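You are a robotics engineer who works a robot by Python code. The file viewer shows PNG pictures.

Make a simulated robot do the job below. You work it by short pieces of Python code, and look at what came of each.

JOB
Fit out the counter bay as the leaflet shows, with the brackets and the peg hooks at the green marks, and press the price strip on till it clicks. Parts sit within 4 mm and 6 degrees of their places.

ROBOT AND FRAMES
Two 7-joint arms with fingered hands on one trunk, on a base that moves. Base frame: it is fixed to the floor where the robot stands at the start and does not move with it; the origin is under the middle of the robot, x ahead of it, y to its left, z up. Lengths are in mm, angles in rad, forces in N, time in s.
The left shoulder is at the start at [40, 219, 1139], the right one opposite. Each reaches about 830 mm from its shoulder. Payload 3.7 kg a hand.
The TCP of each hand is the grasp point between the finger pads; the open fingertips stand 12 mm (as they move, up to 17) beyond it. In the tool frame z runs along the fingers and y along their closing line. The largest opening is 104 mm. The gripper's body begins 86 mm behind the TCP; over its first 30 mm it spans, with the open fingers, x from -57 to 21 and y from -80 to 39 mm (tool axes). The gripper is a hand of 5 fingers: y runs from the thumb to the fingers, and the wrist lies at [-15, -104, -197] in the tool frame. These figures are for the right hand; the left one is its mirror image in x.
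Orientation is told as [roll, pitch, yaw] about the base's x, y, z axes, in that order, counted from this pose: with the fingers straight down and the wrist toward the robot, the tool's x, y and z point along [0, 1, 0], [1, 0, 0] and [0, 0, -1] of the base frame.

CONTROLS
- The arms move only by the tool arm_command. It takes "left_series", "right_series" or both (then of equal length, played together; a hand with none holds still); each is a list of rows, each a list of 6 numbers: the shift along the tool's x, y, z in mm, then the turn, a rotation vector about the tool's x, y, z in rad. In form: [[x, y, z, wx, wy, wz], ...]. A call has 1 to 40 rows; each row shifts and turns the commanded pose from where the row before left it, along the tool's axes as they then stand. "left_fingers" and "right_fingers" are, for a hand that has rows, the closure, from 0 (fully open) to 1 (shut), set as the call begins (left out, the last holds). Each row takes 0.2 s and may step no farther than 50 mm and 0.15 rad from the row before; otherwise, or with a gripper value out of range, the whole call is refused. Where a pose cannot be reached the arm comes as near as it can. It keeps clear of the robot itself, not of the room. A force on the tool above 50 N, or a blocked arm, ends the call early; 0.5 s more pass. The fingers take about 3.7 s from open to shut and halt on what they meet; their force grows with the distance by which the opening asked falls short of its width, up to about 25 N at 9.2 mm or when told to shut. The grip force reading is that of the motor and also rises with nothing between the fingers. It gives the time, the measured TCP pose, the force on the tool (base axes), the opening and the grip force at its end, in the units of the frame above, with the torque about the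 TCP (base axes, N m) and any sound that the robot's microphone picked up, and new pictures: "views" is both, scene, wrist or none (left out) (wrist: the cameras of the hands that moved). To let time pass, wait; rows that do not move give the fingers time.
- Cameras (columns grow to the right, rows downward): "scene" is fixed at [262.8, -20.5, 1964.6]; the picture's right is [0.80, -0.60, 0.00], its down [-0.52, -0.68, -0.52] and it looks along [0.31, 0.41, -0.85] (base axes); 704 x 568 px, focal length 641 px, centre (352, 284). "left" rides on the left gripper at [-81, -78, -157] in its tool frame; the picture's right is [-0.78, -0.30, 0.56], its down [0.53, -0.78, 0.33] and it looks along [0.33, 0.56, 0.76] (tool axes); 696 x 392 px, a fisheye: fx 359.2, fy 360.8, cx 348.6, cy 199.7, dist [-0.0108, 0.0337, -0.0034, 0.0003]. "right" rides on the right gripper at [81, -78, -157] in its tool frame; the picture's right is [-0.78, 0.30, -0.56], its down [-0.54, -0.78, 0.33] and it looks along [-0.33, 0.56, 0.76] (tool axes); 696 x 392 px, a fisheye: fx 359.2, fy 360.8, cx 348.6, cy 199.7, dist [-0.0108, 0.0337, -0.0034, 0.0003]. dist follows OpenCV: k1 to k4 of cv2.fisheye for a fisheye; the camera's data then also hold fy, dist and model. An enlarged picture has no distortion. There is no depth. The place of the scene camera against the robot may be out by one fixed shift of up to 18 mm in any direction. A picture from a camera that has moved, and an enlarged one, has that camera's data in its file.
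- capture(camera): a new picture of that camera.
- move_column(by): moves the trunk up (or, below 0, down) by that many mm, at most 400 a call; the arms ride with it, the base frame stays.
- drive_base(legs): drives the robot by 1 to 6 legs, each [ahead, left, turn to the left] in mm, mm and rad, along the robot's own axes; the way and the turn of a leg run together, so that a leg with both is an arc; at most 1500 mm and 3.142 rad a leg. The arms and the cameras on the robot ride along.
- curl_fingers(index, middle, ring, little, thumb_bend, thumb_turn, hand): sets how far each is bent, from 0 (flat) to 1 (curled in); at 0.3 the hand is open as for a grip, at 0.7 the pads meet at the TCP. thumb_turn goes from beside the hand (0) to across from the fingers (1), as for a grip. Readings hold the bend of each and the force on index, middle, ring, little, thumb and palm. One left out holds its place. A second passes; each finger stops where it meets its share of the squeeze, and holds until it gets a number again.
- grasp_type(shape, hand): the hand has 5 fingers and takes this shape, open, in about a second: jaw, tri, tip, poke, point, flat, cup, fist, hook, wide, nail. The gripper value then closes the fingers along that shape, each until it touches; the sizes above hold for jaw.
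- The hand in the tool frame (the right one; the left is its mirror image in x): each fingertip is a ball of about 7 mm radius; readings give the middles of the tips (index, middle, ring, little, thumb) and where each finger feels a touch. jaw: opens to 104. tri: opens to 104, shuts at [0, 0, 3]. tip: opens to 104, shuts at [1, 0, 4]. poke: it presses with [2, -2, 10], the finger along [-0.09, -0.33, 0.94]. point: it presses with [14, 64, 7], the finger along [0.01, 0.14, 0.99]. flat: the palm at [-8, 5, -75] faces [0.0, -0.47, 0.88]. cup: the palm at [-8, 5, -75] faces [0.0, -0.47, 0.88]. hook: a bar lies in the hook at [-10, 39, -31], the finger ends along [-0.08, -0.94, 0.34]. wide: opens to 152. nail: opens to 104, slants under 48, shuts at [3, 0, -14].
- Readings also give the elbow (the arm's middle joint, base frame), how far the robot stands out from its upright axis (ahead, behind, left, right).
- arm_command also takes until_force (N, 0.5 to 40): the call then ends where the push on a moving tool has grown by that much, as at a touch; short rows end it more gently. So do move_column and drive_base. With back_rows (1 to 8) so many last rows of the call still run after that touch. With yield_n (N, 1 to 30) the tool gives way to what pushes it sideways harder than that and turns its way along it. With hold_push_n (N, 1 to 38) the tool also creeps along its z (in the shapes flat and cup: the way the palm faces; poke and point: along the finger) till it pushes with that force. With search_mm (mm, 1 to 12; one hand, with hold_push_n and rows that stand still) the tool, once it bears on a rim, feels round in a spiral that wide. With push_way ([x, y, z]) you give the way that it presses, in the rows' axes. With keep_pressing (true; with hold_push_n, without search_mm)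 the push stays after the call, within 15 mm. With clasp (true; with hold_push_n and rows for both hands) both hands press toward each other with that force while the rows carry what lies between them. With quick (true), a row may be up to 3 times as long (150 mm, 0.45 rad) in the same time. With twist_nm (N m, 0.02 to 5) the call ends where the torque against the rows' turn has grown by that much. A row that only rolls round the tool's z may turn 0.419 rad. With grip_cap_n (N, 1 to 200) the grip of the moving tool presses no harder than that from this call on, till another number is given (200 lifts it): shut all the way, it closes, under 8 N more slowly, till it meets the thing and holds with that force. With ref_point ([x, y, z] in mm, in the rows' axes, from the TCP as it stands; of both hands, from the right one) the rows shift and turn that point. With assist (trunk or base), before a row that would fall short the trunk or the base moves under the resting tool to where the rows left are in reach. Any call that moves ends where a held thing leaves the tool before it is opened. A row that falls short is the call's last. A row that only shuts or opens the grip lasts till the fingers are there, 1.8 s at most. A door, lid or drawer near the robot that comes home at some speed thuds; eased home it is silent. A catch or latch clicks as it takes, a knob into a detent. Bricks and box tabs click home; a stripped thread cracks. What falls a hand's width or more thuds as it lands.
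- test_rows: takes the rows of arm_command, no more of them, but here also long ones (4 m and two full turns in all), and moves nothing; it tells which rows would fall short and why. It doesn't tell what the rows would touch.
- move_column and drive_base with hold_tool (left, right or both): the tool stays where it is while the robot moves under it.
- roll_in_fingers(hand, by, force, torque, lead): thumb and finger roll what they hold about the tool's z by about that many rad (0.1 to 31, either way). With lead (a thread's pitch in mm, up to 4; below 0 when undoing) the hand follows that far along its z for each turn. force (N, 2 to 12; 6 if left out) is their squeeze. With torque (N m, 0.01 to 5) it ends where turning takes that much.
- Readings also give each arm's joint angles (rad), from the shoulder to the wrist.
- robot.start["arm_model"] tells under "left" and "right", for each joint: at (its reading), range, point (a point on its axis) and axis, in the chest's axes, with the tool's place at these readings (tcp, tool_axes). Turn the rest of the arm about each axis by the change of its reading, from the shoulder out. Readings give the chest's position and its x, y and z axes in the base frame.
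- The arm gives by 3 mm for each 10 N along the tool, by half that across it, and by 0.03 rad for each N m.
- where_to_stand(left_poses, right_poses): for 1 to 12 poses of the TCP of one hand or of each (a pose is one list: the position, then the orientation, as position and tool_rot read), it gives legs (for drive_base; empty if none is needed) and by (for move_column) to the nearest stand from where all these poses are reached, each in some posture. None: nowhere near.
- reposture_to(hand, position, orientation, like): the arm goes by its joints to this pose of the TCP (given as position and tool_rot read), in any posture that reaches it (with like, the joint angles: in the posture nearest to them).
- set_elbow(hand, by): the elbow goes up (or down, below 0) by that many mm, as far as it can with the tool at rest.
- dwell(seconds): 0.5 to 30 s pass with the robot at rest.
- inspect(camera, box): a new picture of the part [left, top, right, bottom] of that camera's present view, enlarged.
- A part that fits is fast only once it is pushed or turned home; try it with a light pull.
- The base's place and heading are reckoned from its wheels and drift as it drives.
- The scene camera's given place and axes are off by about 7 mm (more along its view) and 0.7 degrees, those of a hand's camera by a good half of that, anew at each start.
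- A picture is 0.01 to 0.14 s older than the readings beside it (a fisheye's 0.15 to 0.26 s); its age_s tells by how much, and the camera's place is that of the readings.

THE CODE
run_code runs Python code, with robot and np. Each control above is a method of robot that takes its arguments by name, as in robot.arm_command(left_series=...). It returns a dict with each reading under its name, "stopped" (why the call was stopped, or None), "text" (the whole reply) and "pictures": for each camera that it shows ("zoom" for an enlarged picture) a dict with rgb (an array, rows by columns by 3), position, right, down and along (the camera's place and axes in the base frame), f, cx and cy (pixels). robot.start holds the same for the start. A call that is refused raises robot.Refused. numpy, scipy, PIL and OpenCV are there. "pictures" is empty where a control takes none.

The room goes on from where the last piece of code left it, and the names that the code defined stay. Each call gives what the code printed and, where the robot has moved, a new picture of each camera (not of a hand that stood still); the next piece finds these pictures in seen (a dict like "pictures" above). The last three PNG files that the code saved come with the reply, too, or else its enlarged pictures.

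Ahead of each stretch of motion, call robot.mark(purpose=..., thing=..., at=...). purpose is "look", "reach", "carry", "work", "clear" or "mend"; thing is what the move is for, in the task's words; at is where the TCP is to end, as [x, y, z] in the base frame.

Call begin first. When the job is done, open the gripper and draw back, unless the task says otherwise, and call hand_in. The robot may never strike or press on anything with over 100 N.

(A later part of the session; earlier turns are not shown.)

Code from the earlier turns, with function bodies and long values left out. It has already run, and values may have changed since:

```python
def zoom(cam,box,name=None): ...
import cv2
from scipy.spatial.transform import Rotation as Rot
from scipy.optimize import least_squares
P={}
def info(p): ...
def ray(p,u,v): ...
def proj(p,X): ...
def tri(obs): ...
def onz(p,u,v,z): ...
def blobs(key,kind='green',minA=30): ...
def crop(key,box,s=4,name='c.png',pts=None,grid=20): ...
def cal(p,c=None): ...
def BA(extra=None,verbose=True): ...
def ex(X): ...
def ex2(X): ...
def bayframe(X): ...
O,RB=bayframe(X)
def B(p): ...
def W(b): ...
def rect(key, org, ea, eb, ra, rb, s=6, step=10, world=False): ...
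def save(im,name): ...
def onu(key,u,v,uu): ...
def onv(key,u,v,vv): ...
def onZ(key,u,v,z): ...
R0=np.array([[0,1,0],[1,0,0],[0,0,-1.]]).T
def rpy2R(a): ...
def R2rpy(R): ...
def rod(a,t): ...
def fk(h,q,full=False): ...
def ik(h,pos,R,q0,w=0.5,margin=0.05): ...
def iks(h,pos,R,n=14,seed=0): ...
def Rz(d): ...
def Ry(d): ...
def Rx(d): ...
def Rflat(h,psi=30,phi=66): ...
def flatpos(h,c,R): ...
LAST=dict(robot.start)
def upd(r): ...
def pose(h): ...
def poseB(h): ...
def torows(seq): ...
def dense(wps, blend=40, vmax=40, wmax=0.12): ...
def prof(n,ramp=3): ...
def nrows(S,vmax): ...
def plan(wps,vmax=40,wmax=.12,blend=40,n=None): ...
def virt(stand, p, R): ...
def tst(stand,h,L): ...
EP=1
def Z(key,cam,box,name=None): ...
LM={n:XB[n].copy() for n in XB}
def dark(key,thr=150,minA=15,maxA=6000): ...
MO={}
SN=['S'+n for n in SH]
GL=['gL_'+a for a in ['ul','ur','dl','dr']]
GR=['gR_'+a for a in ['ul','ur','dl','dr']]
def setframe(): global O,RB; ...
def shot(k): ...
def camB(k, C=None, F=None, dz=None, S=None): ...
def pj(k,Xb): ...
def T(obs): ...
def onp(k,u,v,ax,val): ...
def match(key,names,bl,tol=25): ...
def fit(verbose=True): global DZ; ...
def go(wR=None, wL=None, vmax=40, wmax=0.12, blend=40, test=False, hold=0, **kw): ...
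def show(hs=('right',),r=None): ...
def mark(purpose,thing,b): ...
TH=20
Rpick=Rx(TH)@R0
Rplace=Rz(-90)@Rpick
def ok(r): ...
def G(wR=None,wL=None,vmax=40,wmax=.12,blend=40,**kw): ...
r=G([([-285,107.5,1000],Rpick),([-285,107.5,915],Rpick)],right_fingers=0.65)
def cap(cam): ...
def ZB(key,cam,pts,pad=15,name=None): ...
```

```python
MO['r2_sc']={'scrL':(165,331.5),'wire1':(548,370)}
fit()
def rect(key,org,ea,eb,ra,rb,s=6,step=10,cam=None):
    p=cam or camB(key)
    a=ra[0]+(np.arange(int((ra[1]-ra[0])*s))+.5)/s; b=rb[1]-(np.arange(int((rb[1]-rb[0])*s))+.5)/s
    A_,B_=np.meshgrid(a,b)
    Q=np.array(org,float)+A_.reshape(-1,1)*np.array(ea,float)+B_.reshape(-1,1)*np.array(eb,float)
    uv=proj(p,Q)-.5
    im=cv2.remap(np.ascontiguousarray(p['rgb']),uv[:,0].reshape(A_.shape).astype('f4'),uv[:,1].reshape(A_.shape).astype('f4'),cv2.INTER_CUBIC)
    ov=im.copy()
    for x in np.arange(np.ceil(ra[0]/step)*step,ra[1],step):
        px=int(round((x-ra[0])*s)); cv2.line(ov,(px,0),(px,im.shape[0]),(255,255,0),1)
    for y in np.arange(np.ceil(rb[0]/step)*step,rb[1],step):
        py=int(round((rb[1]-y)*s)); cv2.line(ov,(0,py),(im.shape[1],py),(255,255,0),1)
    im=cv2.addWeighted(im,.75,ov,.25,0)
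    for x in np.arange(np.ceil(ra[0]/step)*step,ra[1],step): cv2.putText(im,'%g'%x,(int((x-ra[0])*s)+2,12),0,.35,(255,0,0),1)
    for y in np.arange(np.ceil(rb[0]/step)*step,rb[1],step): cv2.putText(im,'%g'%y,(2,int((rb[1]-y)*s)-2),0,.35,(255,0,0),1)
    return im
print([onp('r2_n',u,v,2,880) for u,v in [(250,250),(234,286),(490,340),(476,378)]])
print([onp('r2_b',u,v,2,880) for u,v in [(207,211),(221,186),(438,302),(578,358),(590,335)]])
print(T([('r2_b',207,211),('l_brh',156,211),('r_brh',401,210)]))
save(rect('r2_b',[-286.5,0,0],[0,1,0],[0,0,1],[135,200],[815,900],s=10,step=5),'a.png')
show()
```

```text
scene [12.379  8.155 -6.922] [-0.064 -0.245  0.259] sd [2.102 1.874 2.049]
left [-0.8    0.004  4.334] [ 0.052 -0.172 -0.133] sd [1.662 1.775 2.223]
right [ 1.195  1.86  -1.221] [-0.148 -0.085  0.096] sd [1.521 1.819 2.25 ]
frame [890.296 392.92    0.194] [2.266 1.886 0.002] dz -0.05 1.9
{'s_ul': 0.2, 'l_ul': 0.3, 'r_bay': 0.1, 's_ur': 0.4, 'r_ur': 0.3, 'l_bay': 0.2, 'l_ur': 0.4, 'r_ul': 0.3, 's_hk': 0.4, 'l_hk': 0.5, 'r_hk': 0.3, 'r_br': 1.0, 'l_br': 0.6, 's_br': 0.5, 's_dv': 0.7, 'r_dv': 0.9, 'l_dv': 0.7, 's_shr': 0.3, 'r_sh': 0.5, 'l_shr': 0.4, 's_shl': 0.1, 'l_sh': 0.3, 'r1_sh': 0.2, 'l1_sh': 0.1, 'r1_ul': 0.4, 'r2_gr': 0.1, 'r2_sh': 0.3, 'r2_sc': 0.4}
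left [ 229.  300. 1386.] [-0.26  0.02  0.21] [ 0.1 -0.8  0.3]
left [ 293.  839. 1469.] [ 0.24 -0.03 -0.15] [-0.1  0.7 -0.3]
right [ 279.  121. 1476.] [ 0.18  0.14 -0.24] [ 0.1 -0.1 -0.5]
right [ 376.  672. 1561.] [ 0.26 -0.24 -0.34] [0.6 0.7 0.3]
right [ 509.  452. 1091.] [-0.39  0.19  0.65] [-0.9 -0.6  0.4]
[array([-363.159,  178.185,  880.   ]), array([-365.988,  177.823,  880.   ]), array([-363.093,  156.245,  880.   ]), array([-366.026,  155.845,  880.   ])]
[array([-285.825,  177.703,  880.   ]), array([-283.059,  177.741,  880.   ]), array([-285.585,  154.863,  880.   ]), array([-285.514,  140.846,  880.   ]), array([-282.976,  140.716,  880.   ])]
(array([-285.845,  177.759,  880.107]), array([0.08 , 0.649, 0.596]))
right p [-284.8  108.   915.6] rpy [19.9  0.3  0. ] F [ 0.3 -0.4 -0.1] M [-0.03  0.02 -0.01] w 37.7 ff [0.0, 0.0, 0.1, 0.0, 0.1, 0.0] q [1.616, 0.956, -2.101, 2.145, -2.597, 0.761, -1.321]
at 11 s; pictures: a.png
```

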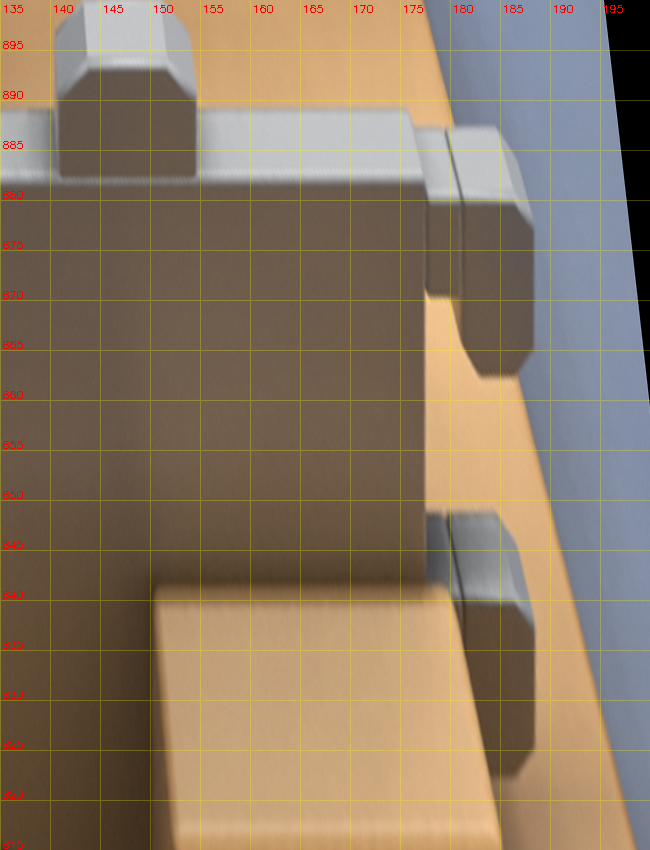

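```python
def still(h,n=2,**kw):
    hs=[h] if isinstance(h,str) else h
    r=upd(robot.arm_command(**{a+'_series':[[0.]*6]*n for a in hs},**kw));show(hs,r);return r
def tips(h):
    print(h,LAST[h+'_fingertips'],LAST[h+'_bend'],LAST[h+'_finger_force'],{k:v for k,v in LAST.items() if k.startswith(h) and 'touch' in k})
r=G([([-284,107.5,865],Rpick)],vmax=20,right_fingers=0.8)
r=still('right',1,right_fingers=1.0);tips('right')
print(r['text'])
```

```text
4 rows: ['every row is in reach']
t 11.9 stopped: None ["right joints allow a turn about the tool's z of: [5.411, -1.571]"]
right p [-285.4  107.7  865.2] rpy [20.1 -0.1  0.1] F [-0.7  1.2  0. ] M [-0.06 -0.03  0.02] w 20.8 ff [0.1, 0.0, 0.1, 1.5, 0.0, 0.0] q [1.408, 0.932, -2.03, 2.051, -2.765, 0.731, -1.278]
t 13.4 stopped: None ["right joints allow a turn about the tool's z of: [5.411, -1.571]"]
right p [-283.5  105.7  864.3] rpy [20.2 -0.1 -0.3] F [2.4 0.7 0. ] M [-0.05 -0.03 -0.12] w 0.2 ff [16.5, 10.0, 0.0, 0.0, 23.9, 0.0] q [1.407, 0.932, -2.03, 2.051, -2.768, 0.733, -1.274]
right [[13.1, 4.8, 4.2], [-10.1, 5.8, 3.2], [-25.3, -7.9, -60.4], [-35.7, -6.7, -65.5], [1.4, -5.6, 1.8]] [0.7, 0.71, 0.98, 0.99, 0.71, 1.0] 24.4 {'right_touch': [[12.7, 0.7, 4.3], [-9.6, 0.1, 3.0], None, None, [1.3, -2.0, 3.0]]}
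time_s: 13.4
left_position: [354.8, 932.9, 1314.4]
left_tool_rot: [-0.001, 0.0, 0.191]
left_wrist_force: [0.3, -0.2, -0.7]
left_mean force: [-0.02, -0.35, -0.08]
left_torque: [-0.04, -0.04, 0.01]
left_width: 103.7
left_finger_force: 0.0
left_shape: jaw
left_bend: [0.3, 0.3, 0.3, 0.3, 0.3, 0.97]
left_finger forces: [0.0, 0.0, 0.0, 0.0, 0.0, 0.0]
left_fingertips: [[-5.5, 58.4, 2.8], [11.4, 59.2, 3.8], [28.5, 59.9, 0.6], [43.1, 56.5, -18.9], [-0.3, -59.6, 2.0]]
left_joint angles: [0.532, 1.936, 0.311, 1.958, 1.976, -1.599, 0.473]
left_elbow: [21.3, 1001.1, 1338.0]
right_position: [591.7, 442.1, 864.3]
right_tool_rot: [0.352, -0.001, 0.189]
right_wrist_force: [2.2, 1.1, 0.0]
right_mean force: [0.81, 0.49, 1.1]
right_torque: [-0.04, -0.04, -0.12]
right_width: 0.2
right_finger_force: 24.4
right_shape: tri
right_bend: [0.7, 0.71, 0.98, 0.99, 0.71, 1.0]
right_finger forces: [16.5, 10.0, 0.0, 0.0, 23.9, 0.0]
right_fingertips: [[13.1, 4.8, 4.2], [-10.1, 5.8, 3.2], [-25.3, -7.9, -60.4], [-35.7, -6.7, -65.5], [1.4, -5.6, 1.8]]
right_touch: [[12.7, 0.7, 4.3], [-9.6, 0.1, 3.0], -, -, [1.3, -2.0, 3.0]]
right_joint angles: [1.407, 0.932, -2.03, 2.051, -2.768, 0.733, -1.274]
right_elbow: [446.8, 92.1, 1180.3]
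right joints allow a turn about the tool's z of: [5.411, -1.571]
trunk travel left (down, up): [-461.0, 10.0]
robot x, y, heading: [124.1, 499.3, 0.19]
stands out: [496.0, 296.0, 589.0, 536.0]
chest position: [126.6, 499.7, 1224.5]
chest axes: [[0.9817, 0.1904, -0.0018], [-0.1904, 0.9817, -0.0005], [0.0017, 0.0008, 1.0]]
at 13 s; pictures: scene, right
```

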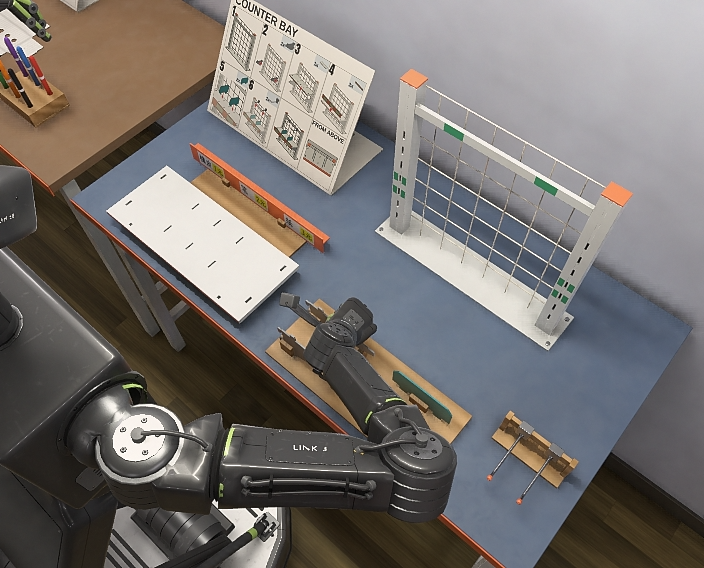

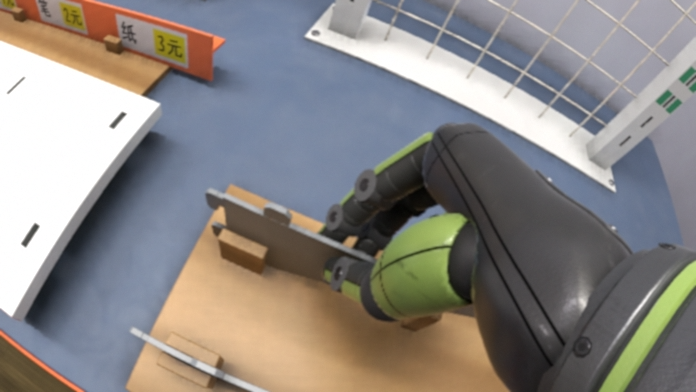

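```python
Z('r3_b','right',[195,175,345,300],'-')
ZB('r3_gr','right',[LM[n] for n in GR],20,'-');match('r3_gr',GR,blobs('r3_gr'))
ZB('r3_sh','right',[LM[n] for n in ['Sbr','Sfr','Sd3b']],20,'-');match('r3_sh',SN,dark('r3_sh',160),10)
p,R=poseB('right')
mark('carry','first bracket',[-72,190,968])
r=G([(p+[0,0,75],R),([-190,175,985],Rz(-75)@Rpick),([-110,190,979],Rplace)],vmax=35,wmax=.13,blend=35);tips('right')
```

```text
r3_gr gR_ul [12.  -3.5] 11246; r3_gr gR_dl [10.2 -2.8] 7874; r3_gr gR_dr [10.7 -2.5] 7786; 
r3_sh Sbr [ 9.2 -3. ] 1143; 
18 rows: ['every row is in reach']
t 17.5 stopped: None ["right joints allow a turn about the tool's z of: [0.524, -2.618]", 'heard: thud']
right p [-112.4  192.5  980.8] rpy [ 20.1   0.2 -89.7] F [ 0.1 -0.1  0.1] M [ 0.02 -0.01  0.01] w 0.9 ff [0.1, 0.1, 0.0, 0.1, 0.0, 0.0] q [1.525, -0.049, -1.73, 0.922, -2.133, 1.787, -0.51]
right [[9.1, 1.6, 3.4], [-10.8, 0.9, 2.6], [-25.7, -4.7, -65.2], [-37.3, -6.0, -70.3], [0.3, 7.2, -5.2]] [0.71, 0.72, 1.0, 1.0, 0.75, 1.0] 3.3 {'right_touch': [[12.7, 0.7, 4.3], [-9.6, 0.1, 3.0], None, None, [1.3, -2.0, 3.0]]}
at 17 s; pictures: scene, right, 088_zoom.png, 090_zoom.png, 092_zoom.png
```

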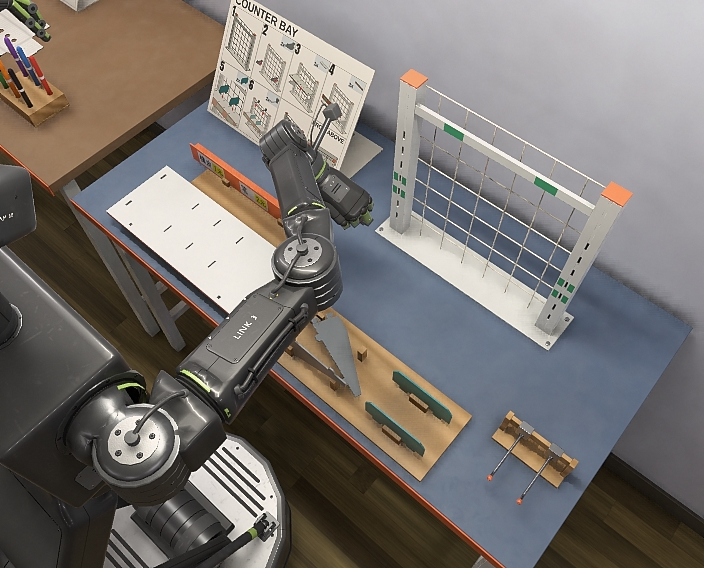

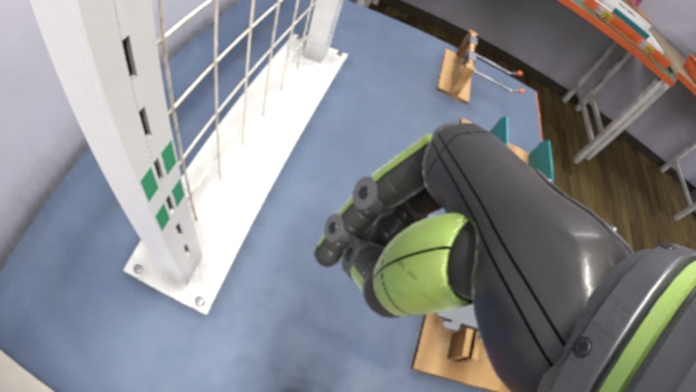

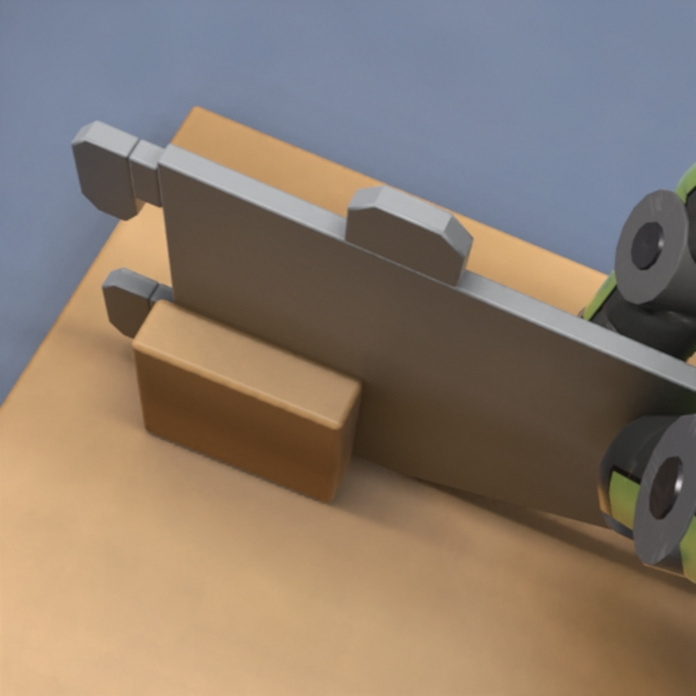

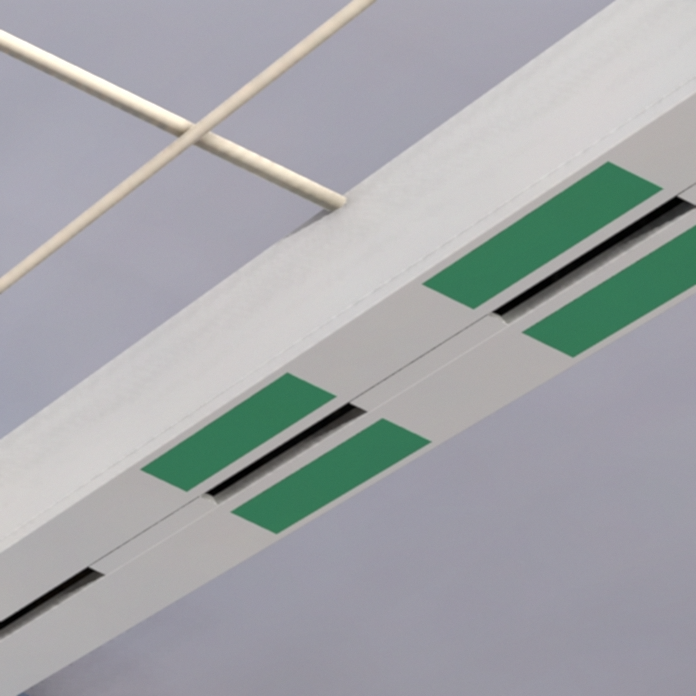

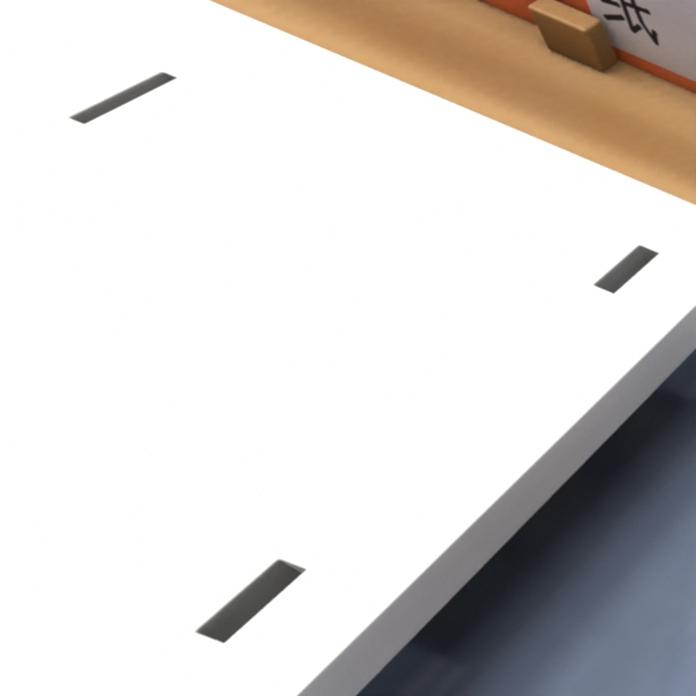

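```python
print(r['text'])
Z('s_f1','scene',[270,295,390,410]);Z('r_f1','right',[405,290,510,392])
ZB('r4_gl','right',[LM[n] for n in GL]+[LM['scrL'],LM['scrLb']],20);match('r4_gl',GL,blobs('r4_gl'));print(pj('r4_gl',[LM['scrL'],LM['scrLb']]))
```

```text
time_s: 17.5
left_position: [353.9, 932.1, 1311.9]
left_tool_rot: [-0.001, -0.001, 0.191]
left_wrist_force: [-0.2, 0.4, 0.9]
left_torque: [0.01, 0.01, 0.0]
left_width: 103.7
left_finger_force: 0.1
left_shape: jaw
left_bend: [0.3, 0.3, 0.3, 0.3, 0.3, 0.97]
left_finger forces: [0.0, 0.0, 0.0, 0.1, 0.0, 0.0]
left_fingertips: [[-5.5, 58.4, 2.8], [11.4, 59.2, 3.8], [28.5, 59.9, 0.6], [43.1, 56.5, -18.9], [-0.3, -59.6, 2.0]]
left_joint angles: [0.529, 1.943, 0.318, 1.96, 1.983, -1.597, 0.475]
left_elbow: [21.2, 999.3, 1337.7]
right_position: [742.9, 560.2, 980.8]
right_tool_rot: [0.35, 0.003, -1.371]
right_wrist_force: [0.1, -0.1, 0.1]
right_torque: [0.02, -0.01, 0.01]
right_width: 0.9
right_finger_force: 3.3
right_shape: tri
right_bend: [0.71, 0.72, 1.0, 1.0, 0.75, 1.0]
right_finger forces: [0.1, 0.1, 0.0, 0.1, 0.0, 0.0]
right_fingertips: [[9.1, 1.6, 3.4], [-10.8, 0.9, 2.6], [-25.7, -4.7, -65.2], [-37.3, -6.0, -70.3], [0.3, 7.2, -5.2]]
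right_joint angles: [1.525, -0.049, -1.73, 0.922, -2.133, 1.787, -0.51]
right_elbow: [507.2, 382.9, 1204.9]
right joints allow a turn about the tool's z of: [0.524, -2.618]
trunk travel left (down, up): [-461.0, 10.0]
robot x, y, heading: [124.1, 499.3, 0.19]
stands out: [641.0, 297.0, 590.0, 273.0]
chest position: [125.5, 501.1, 1223.6]
chest axes: [[0.9817, 0.1904, -0.0019], [-0.1904, 0.9817, -0.0021], [0.0015, 0.0025, 1.0]]
heard: thud
r4_gl gL_dl [-21.6  -7.8] 3131; r4_gl gL_dr [-19.7  -8.2] 2667; 
[[490.13  578.725]
 [237.465 478.235]]
at 17 s; pictures: s_f1.png, r_f1.png, r4_gl.png
```

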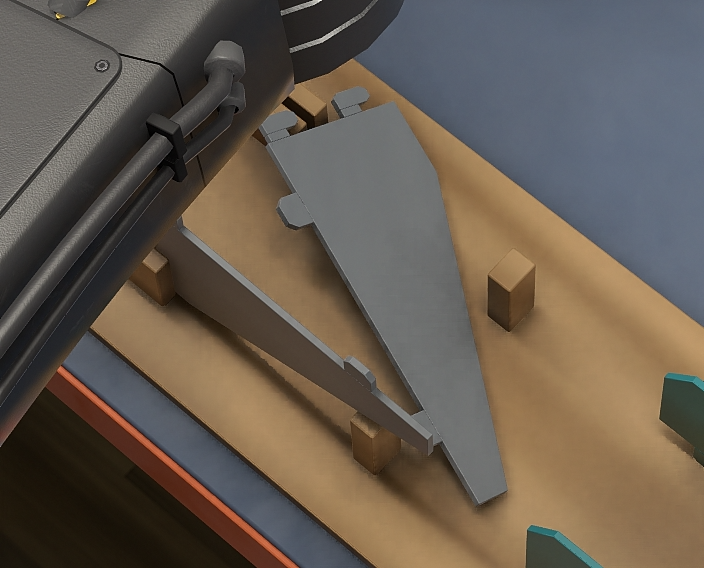

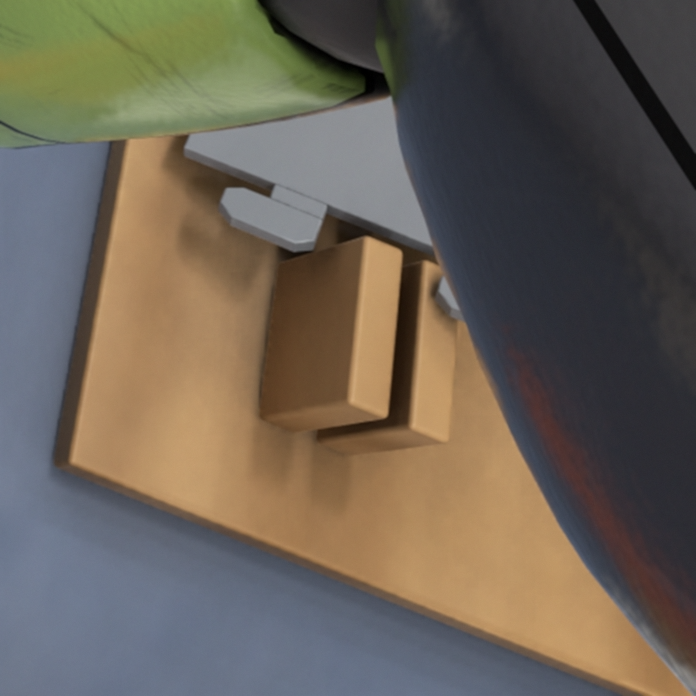

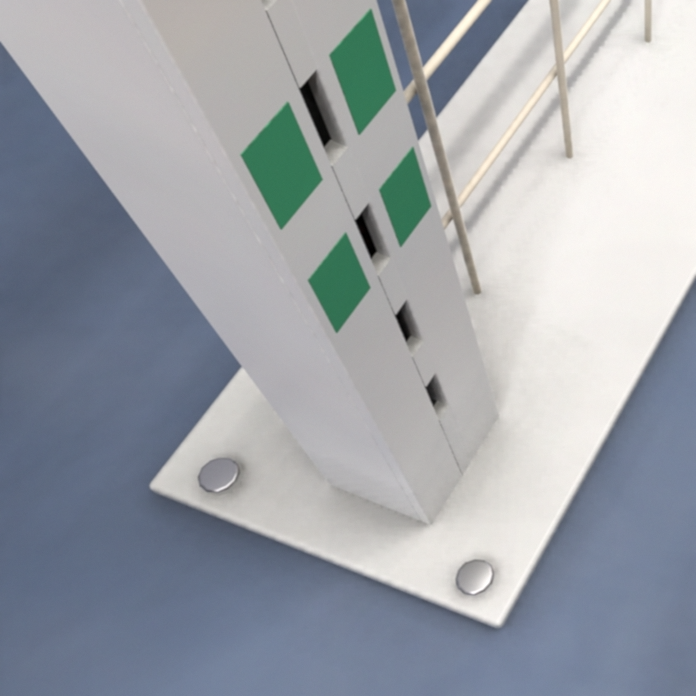

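```python
match('r4_gl',GL,blobs('r4_gl'),40);MO['r4_gl'].update({'scrL':(474.5,577),'scrLb':(218.5,474),'wire1':(478,293)})
match('r3_sh',SN,dark('r3_sh',160),20)
ZB('r4_hk','right',[LM[n] for n in ['tip1','tip2','h1_bl','h2_br']],15,'t1.png');match('r4_hk',['tip1','tip2'],blobs('r4_hk','orange'),40)
MO['r4_hk']={}
fit()
print(pj('r4_hk',[LM['tip1'],LM['tip2']]),blobs('r4_hk','orange'))
# bracket model: a toward the hooks (0 at the back edge), b across (left), c up (0 at the top edge)
BR=[(0,0),(-165,0),(-165,-15),(-33,-70),(0,-70)]
HK=[(0,-2),(8.5,-2),(11,-4.7),(11,-16.5),(9,-19.6),(5.5,-19.6),(3.6,-16),(3.6,-11.5),(0,-11.5)]
TB=[(7,0),(7,8.3),(4,11.3),(-4,11.3),(-7,8.3),(-7,0)]
def brlines():
    L=[]
    for poly in [np.array(BR+BR[:1],float),np.array(HK),np.array(HK)+[0,-40],np.array(TB)+[-30,0],np.array(TB)+[-130,0]]:
        for b in [-1.5,1.5]: L.append(np.c_[poly[:,0],np.full(len(poly),b),poly[:,1]])
    return L
def overlay(key,lines,p,R,name=None,col=(255,0,0),im=None):
    im=np.ascontiguousarray(P[key]['rgb']).copy() if im is None else im
    for l in lines:
        uv=pj(key,np.array(l)@R.T+p)-.5
        cv2.polylines(im,[np.round(uv*16).astype(np.int32)],False,col,1,cv2.LINE_AA,4)
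    if name: save(im,name)
    return im
def fitpose(obs,p0,R0_,prior=None):
    cs={o[0]:camB(o[0]) for o in obs}
    def f(x):
        R=Rot.from_rotvec(x[3:]).as_matrix()@R0_
        r=[proj(cs[k],R@np.array(m,float)+x[:3])[0]-[u,v] for k,m,u,v in obs]
        if prior: r.append(prior(x[:3],R))
        return np.concatenate(r)
    s=least_squares(f,np.r_[p0,0,0,0],x_scale='jac')
    sd=np.sqrt(np.diag(np.linalg.pinv(s.jac.T@s.jac)))
    print('res',s.fun.round(1),'sd',sd[:3].round(2),np.degrees(sd[3:]).round(2));return s.x[:3],Rot.from_rotvec(s.x[3:]).as_matrix()@R0_
obs=[('s_f1',(0,-1.5,0),269,143),('s_f1',(0,-1.5,-70),395,100),('s_f1',(-33,-1.5,-70),438,169),('s_f1',(-165,-1.5,-15),507,490),('s_f1',(-165,-1.5,0),480,503),('s_f1',(-37,-1.5,0),314,222),
 ('r_f1',(0,-1.5,-70),185,147),('r_f1',(0,-1.5,-51.5),276,183),('r_f1',(0,-1.5,-42),327,205),('r_f1',(8.5,-1.5,-42),314,243)]
pf,Rf=fitpose(obs,[-300,150,840],Rz(70)@Rx(-70))
print(pf,Rot.from_matrix(Rf).as_euler('xyz',degrees=True),Rf)
print([(Rf@[a,0,c]+pf).round(1) for a,c in BR])
save(np.hstack([overlay('s_f1',brlines(),pf,Rf),overlay('r_f1',brlines(),pf,Rf)[:568]]),'a.png')
```

```text
r4_gl gL_ul [-26.  -11.4] 5289; r4_gl gL_ur [-23.2 -11.7] 4378; r4_gl gL_dl [-21.6  -7.8] 3131; r4_gl gL_dr [-19.7  -8.2] 2667; 
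r3_sh Sbr [ 9.2 -3. ] 1143; r3_sh Sfr [13.8 -7.3] 2912; r3_sh Sd3b [14.4 -2.4] 1179; 
r4_hk tip1 [-14.    1.1] 927; r4_hk tip2 [-12.5   0.8] 974; 
scene [12.516  8.157 -7.091] [-0.063 -0.246  0.25 ] sd [1.159 1.546 1.446]
left [-0.783 -0.243  4.315] [ 0.059 -0.177 -0.144] sd [1.482 1.006 1.526]
right [ 1.455  2.011 -0.919] [-0.121 -0.083  0.083] sd [0.854 1.004 1.591]
frame [891.111 392.681   0.193] [0.798 0.798 0.002] dz 0.09 1.73
{'s_ul': 0.2, 'l_ul': 0.3, 'r_bay': 0.1, 's_ur': 0.4, 'r_ur': 0.3, 'l_bay': 0.2, 'l_ur': 0.4, 'r_ul': 0.3, 's_hk': 0.4, 'l_hk': 0.5, 'r_hk': 0.3, 'r_br': 1.0, 'l_br': 0.6, 's_br': 0.5, 's_dv': 0.7, 'r_dv': 0.9, 'l_dv': 0.8, 's_shr': 0.3, 'r_sh': 0.5, 'l_shr': 0.4, 's_shl': 0.1, 'l_sh': 0.3, 'r1_sh': 0.2, 'l1_sh': 0.1, 'r1_ul': 0.4, 'r2_gr': 0.1, 'r2_sh': 0.4, 'r2_sc': 0.4, 'r3_gr': 0.2, 'r3_sh': 0.2, 'r4_gl': 0.8}
left [ 229.  300. 1386.] [-0.23  0.07  0.13] [-0.  -0.7  0.3]
left [ 293.  839. 1469.] [ 0.2  -0.22 -0.06] [ 0.4  0.5 -0.5]
right [ 279.  121. 1476.] [ 0.2   0.07 -0.44] [-0.1 -0.3 -0.4]
right [ 376.  672. 1561.] [ 0.34 -0.43 -0.26] [0.6 1.  0.9]
right [ 509.  452. 1091.] [-0.21 -0.38  0.73] [-1.1 -0.4  0.9]
right [ 510.  451. 1039.] [-0.66  0.34 -0.62] [ 0.1 -2.3 -0.7]
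right [ 749.  641. 1157.] [1.21 0.97 1.77] [ 1.2  2.8 -0.8]
[[481.143 558.999]
 [480.55  435.277]] [(np.float64(478.75), np.float64(438.37), 974), (np.float64(478.07), np.float64(562.77), 927)]
res [-1.4  0.6 -0.   1.1 -2.4 -1.1  0.3 -0.  -0.1 -0.3 -0.2 -0.2 -1.7 -0.9  1.   1.7 -0.1  0.3  0.1 -2.6] sd [0.16 0.16 0.35] [0.36 0.39 0.1 ]
[-308.268  152.293  851.911] [-61.171 -10.547  72.045] [[ 0.303 -0.409 -0.861]
 [ 0.935  0.301  0.186]
 [ 0.183 -0.861  0.474]]
[array([-308.3,  152.3,  851.9]), array([-358.3,   -2. ,  821.7]), array([-345.4,   -4.8,  814.6]), array([-258. ,  108.4,  812.7]), array([-248. ,  139.3,  818.7])]
at 17 s; pictures: t1.png, a.png
```

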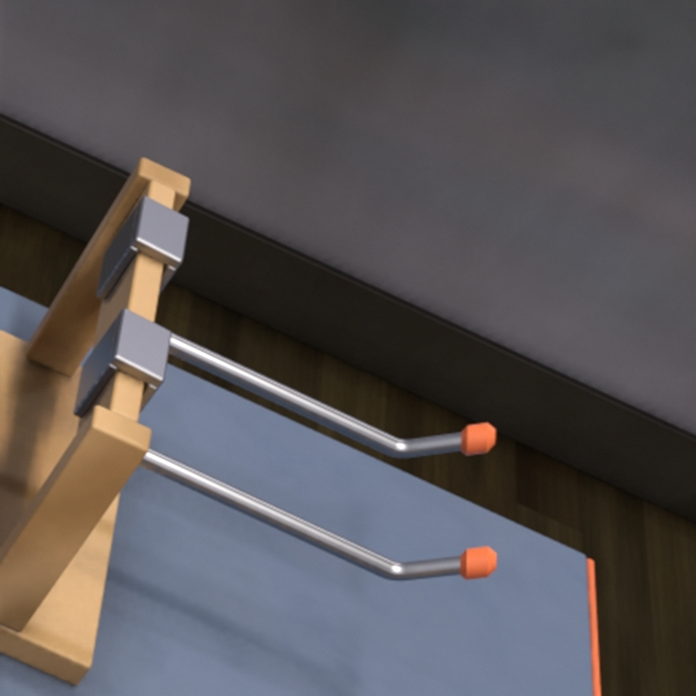

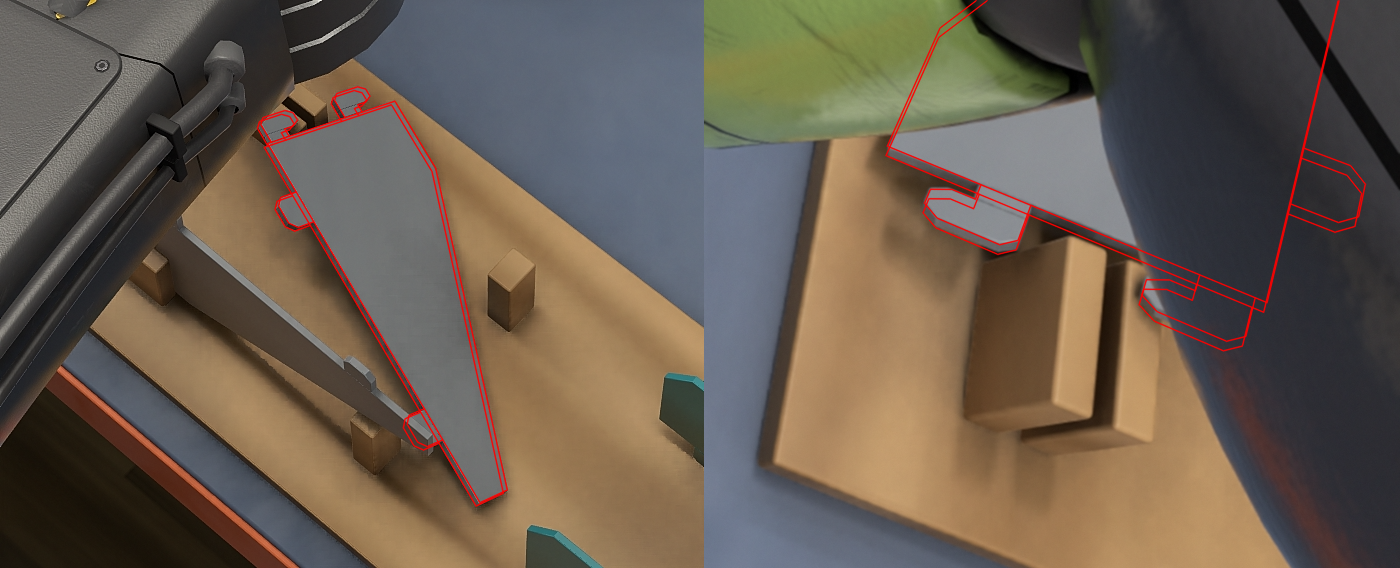

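```python
MO['r4_hk']={'tip1':(478.07,562.77),'tip2':(478.75,438.37)}
mark('mend','standing bracket',[-364,114,858])
r=upd(robot.grasp_type(shape='jaw',hand='right'))
w=[([-200,170,990],Rz(-65)@Rpick),([-325,114,935],Rpick),([-364,114,905],Rpick)]
go(w+[([-364,114,858],Rpick)],test=True)
go([([-62,190,960],Rplace)],test=True)
```

```text
19 rows: ['every row is in reach']
2 rows: ['every row is in reach']
at 18 s; pictures: scene, right
```

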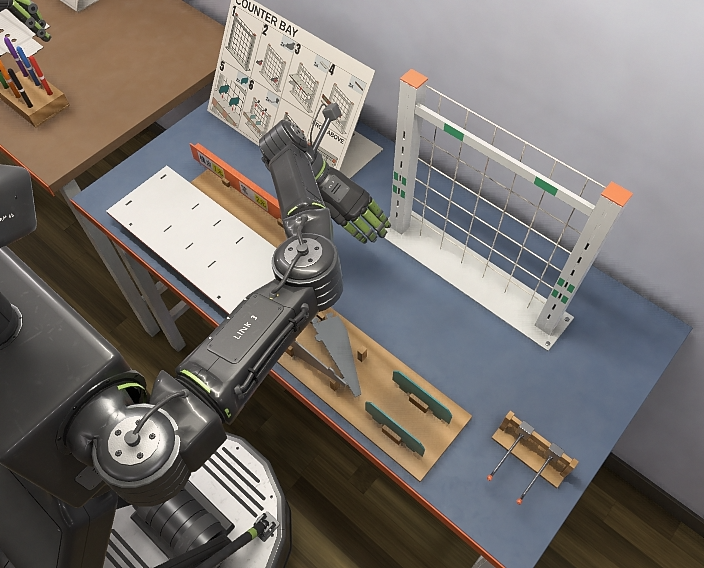

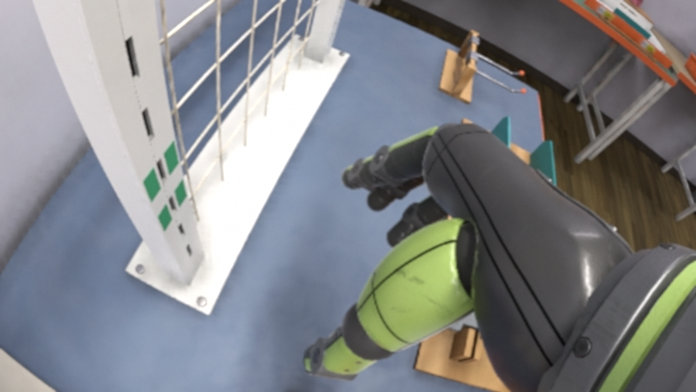

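```python
r=G(w,right_fingers=0.8,blend=25);tips('right')
Z('r5_f','right',[205,170,335,290]);Z('r5_n','right',[195,200,400,330])
save(overlay('r5_f',brlines(),pf,Rf),'r5_f.png');save(overlay('r5_n',brlines(),np.array([-364.5,177.7,880]),Rz(90)),'r5_n.png')
```

```text
17 rows: ['every row is in reach']
t 23.2 stopped: None ["right joints allow a turn about the tool's z of: [5.236, -1.222]"]
right p [-364.1  116.9  905.7] rpy [19.7 -0.3 -0.3] F [0.4 0.1 0.5] M [-0.01 -0.02 -0.03] w 21.0 ff [0.0, 0.0, 0.1, 0.0, 0.0, 0.0] q [1.443, 1.044, -2.047, 2.395, -2.829, 0.969, -1.211]
right [[6.7, 17.2, 3.6], [-10.6, 17.9, 4.0], [-27.4, 17.6, 0.1], [-43.3, 20.7, -11.7], [-0.3, -17.8, 2.6]] [0.62, 0.62, 0.62, 0.62, 0.62, 1.0] 0.1 {'right_touch': [[12.7, 0.7, 4.3], [-9.6, 0.1, 3.0], None, None, [1.3, -2.0, 3.0]]}
at 23 s; pictures: scene, right, r5_f.png, r5_n.png
```

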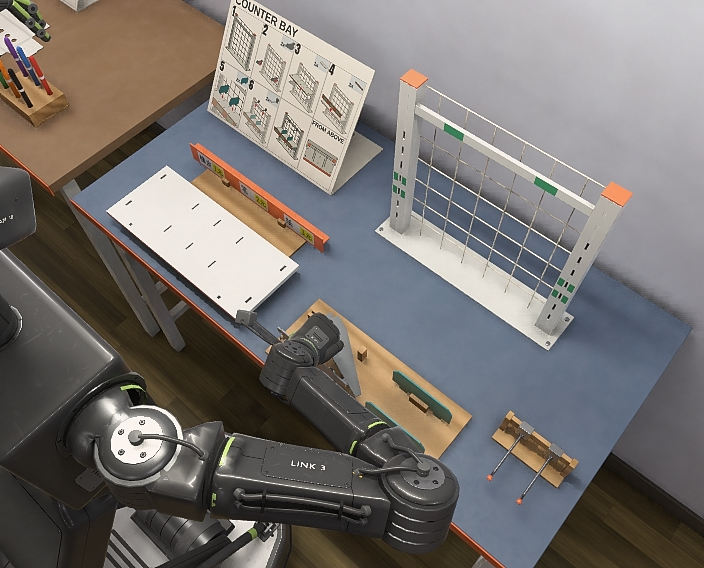

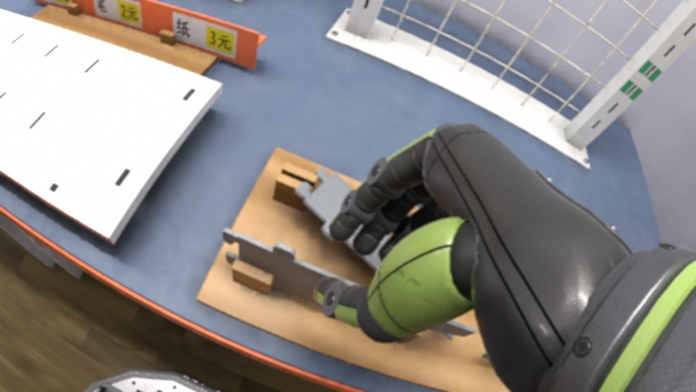

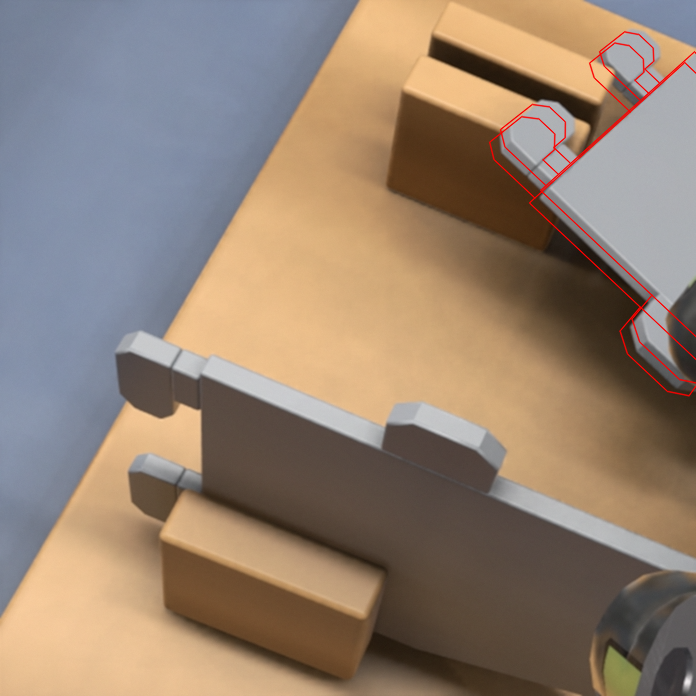

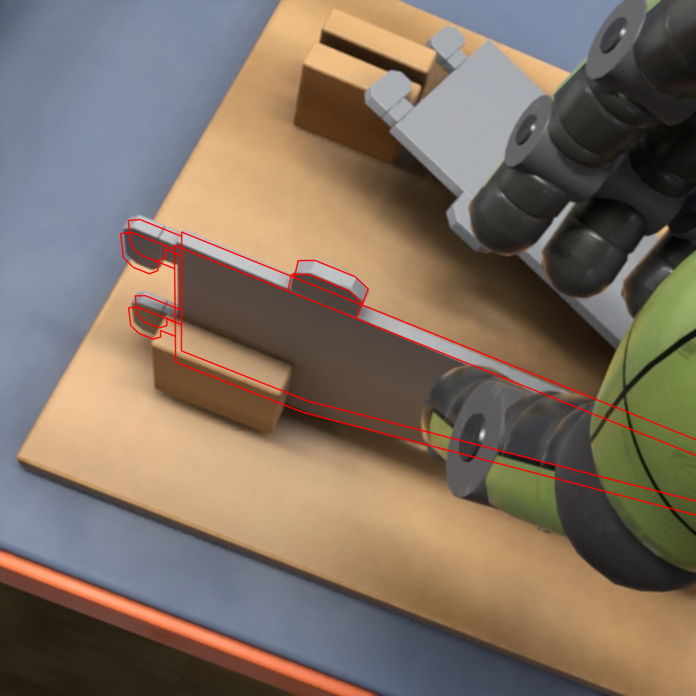

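```python
def upd(r):
    for h in ['left','right']: LAST.pop(h+'_touch',None)
    LAST.update({k:v for k,v in r.items() if k!='pictures'}); return r
ZB('r5_gr','right',[LM[n] for n in GR],25,'-');match('r5_gr',GR,blobs('r5_gr'))
ZB('r5_sh','right',[LM[n] for n in ['Sbr','Sfr','Sd3b','Spr']],20,'-');match('r5_sh',SN,dark('r5_sh',160),15)
mark('reach','standing bracket',[-364,114,858])
r=G([([-364,114,858],Rpick)],vmax=20,right_fingers=0.86)
r=still('right',1,right_fingers=1.0,grip_cap_n=10);tips('right')
Z('r6_n','right',[195,150,420,330]);
```

```text
r5_gr gR_ul [ 8.5 -1.8] 3952; r5_gr gR_ur [ 8.9 -1.6] 3923; r5_gr gR_dl [ 7.4 -1.1] 2999; r5_gr gR_dr [ 7.8 -0.9] 2969; 
r5_sh Sbr [ 2.7 -0.6] 471; r5_sh Sfr [ 2.4 -1.3] 939; r5_sh Spr [ 3.1 -2. ] 632; r5_sh Sd2b [ 4.  -0.5] 480; r5_sh Sd3b [ 3.6 -0.7] 464; r5_sh Sd3f [ 3.5 -1.4] 825; 
4 rows: ['every row is in reach']
t 24.4 stopped: None ["right joints allow a turn about the tool's z of: [6.109, -0.873]"]
right p [-363.5  110.9  858.6] rpy [20.1  0.2  0. ] F [ 0.8 -0.3 -0.6] M [0. 0. 0.] w 13.8 ff [0.0, 0.1, 0.0, 0.1, 0.0, 0.1] q [0.703, 1.065, -1.367, 2.283, -2.862, 0.962, -1.555]
t 25.5 stopped: None ["right joints allow a turn about the tool's z of: [6.109, -0.873]"]
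right p [-363.4  111.2  858.4] rpy [20.1  0.2  0.1] F [-0.1  1.   0. ] M [-0.05 -0.04  0.1 ] w 0.0 ff [2.7, 2.0, 1.5, 1.3, 7.0, 0.1] q [0.705, 1.065, -1.368, 2.283, -2.864, 0.962, -1.553]
right [[5.8, 6.4, 3.9], [-11.0, 5.9, 4.9], [-28.3, 4.4, 1.2], [-43.4, 3.1, -11.2], [-0.3, -8.1, 3.0]] [0.7, 0.7, 0.71, 0.71, 0.7, 1.0] 9.2 {'right_touch': [[5.3, 0.4, 3.9], [-10.4, -0.6, 4.2], [-27.8, -1.3, 1.0], [-43.3, -1.0, -12.2], [0.4, -3.0, 3.2]]}
at 25 s; pictures: scene, right, r6_n.png
```

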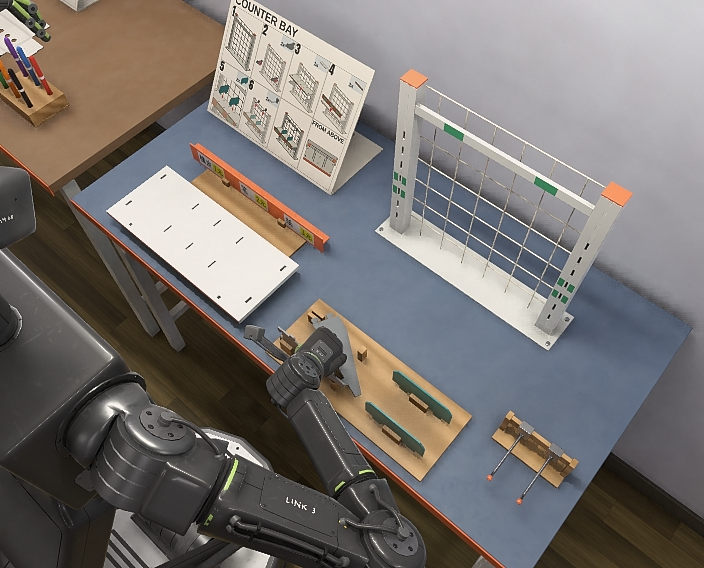

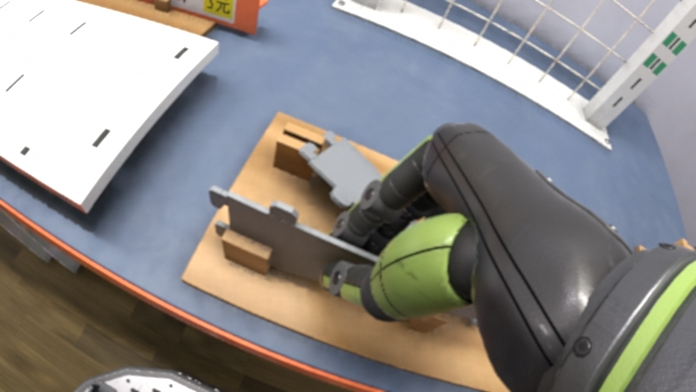

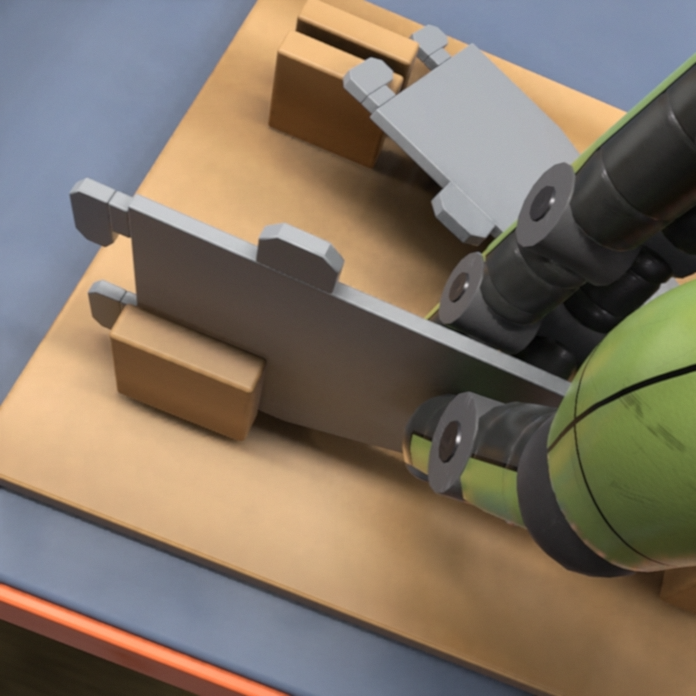

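```python
CMD={h:pose(h) for h in ['left','right']}
def cmdB(h): return B(CMD[h][0]),RB.T@CMD[h][1]
def run(rows,**kw):
    r=upd(robot.arm_command(**{h+'_series':rows[h] for h in rows},**kw))
    for h in rows:
        p,R=CMD[h]
        for x in rows[h]: p=p+R@np.array(x[:3]);R=R@Rot.from_rotvec(x[3:]).as_matrix()
        CMD[h]=pose(h) if (r['stopped'] or 'hold_push_n' in kw or 'yield_n' in kw) else (p,R)
    show(list(rows),r);return r
def show(hs=('right',),r=None):
    if r is not None:
        print('t',r['time_s'],'stopped:',r['stopped'],[l for l in r['text'].split('\n') if not l.startswith(('left_','right_','time_s','trunk travel','robot x','stands out','chest')) and 'joints allow' not in l])
    for h in hs:
        p,R=poseB(h);pc,Rc=cmdB(h)
        F=r[h+'_mean force'] if r is not None and h+'_mean force' in r else LAST[h+'_wrist_force']
        print(' ',h,'p',p.round(1),'err',(p-pc).round(1),'rpy',np.degrees(R2rpy(R)).round(1),'F',(np.array(F)@RB).round(1),'M',(np.array(LAST[h+'_torque'])@RB).round(2),'w',LAST[h+'_width'],'ff',LAST[h+'_finger forces'],'q',np.round(LAST[h+'_joint angles'],2))
def go(wR=None,wL=None,vmax=40,wmax=.12,blend=40,test=False,hold=0,**kw):
    ws={h:[cmdB(h)]+[(np.array(p,float),R) for p,R in w] for h,w in [('right',wR),('left',wL)] if w}
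    n=max(nrows(dense(w,blend,vmax,wmax)[1],vmax) for w in ws.values())
    rows={h:torows(plan(w,vmax,wmax,blend,n))+[[0.]*6]*hold for h,w in ws.items()}
    if test:
        r=robot.test_rows(**{h+'_series':rows[h] for h in rows})
        if not ok(r) or test==2: print(n,'rows:',[l for l in r['text'].split('\n') if 'fingertips' not in l])
        return r
    return run(rows,**kw)
def still(h,n=2,**kw): return run({a:[[0.]*6]*n for a in ([h] if isinstance(h,str) else h)},**kw)
def rel(h,d,**kw):
    p,R=cmdB(h);return G(**{'w'+h[0].upper():[(p+d,R)]},**kw)
mark('carry','standing bracket',[-66,190,962])
r=rel('right',[0,0,18],vmax=6,hold=3);tips('right')
Z('r7_n','right',[195,150,420,330]);
```

```text
t 27.6 stopped: None []
  right p [-363.5  111.2  874.1] err [-0.1  0.  -2.3] rpy [20.2  0.1  0.2] F [ 1.9  2.3 -5.1] M [-0.05 -0.03  0.18] w 0.0 ff [3.6, 2.3, 2.0, 2.3, 8.2, 0.0] q [ 0.73  1.08 -1.35  2.32 -2.82  1.   -1.57]
right [[5.8, 6.4, 3.9], [-12.2, 5.4, 4.5], [-28.4, 3.5, 0.6], [-43.4, 3.1, -11.2], [-0.3, -8.1, 3.0]] [0.7, 0.7, 0.71, 0.71, 0.7, 1.0] 9.2 {'right_touch': [[7.7, 1.8, 4.2], [-10.8, -0.3, 3.8], [-26.8, -1.7, -0.2], [-42.9, -2.1, -11.7], [0.0, -3.0, 3.5]]}
at 28 s; pictures: scene, right, r7_n.png
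```

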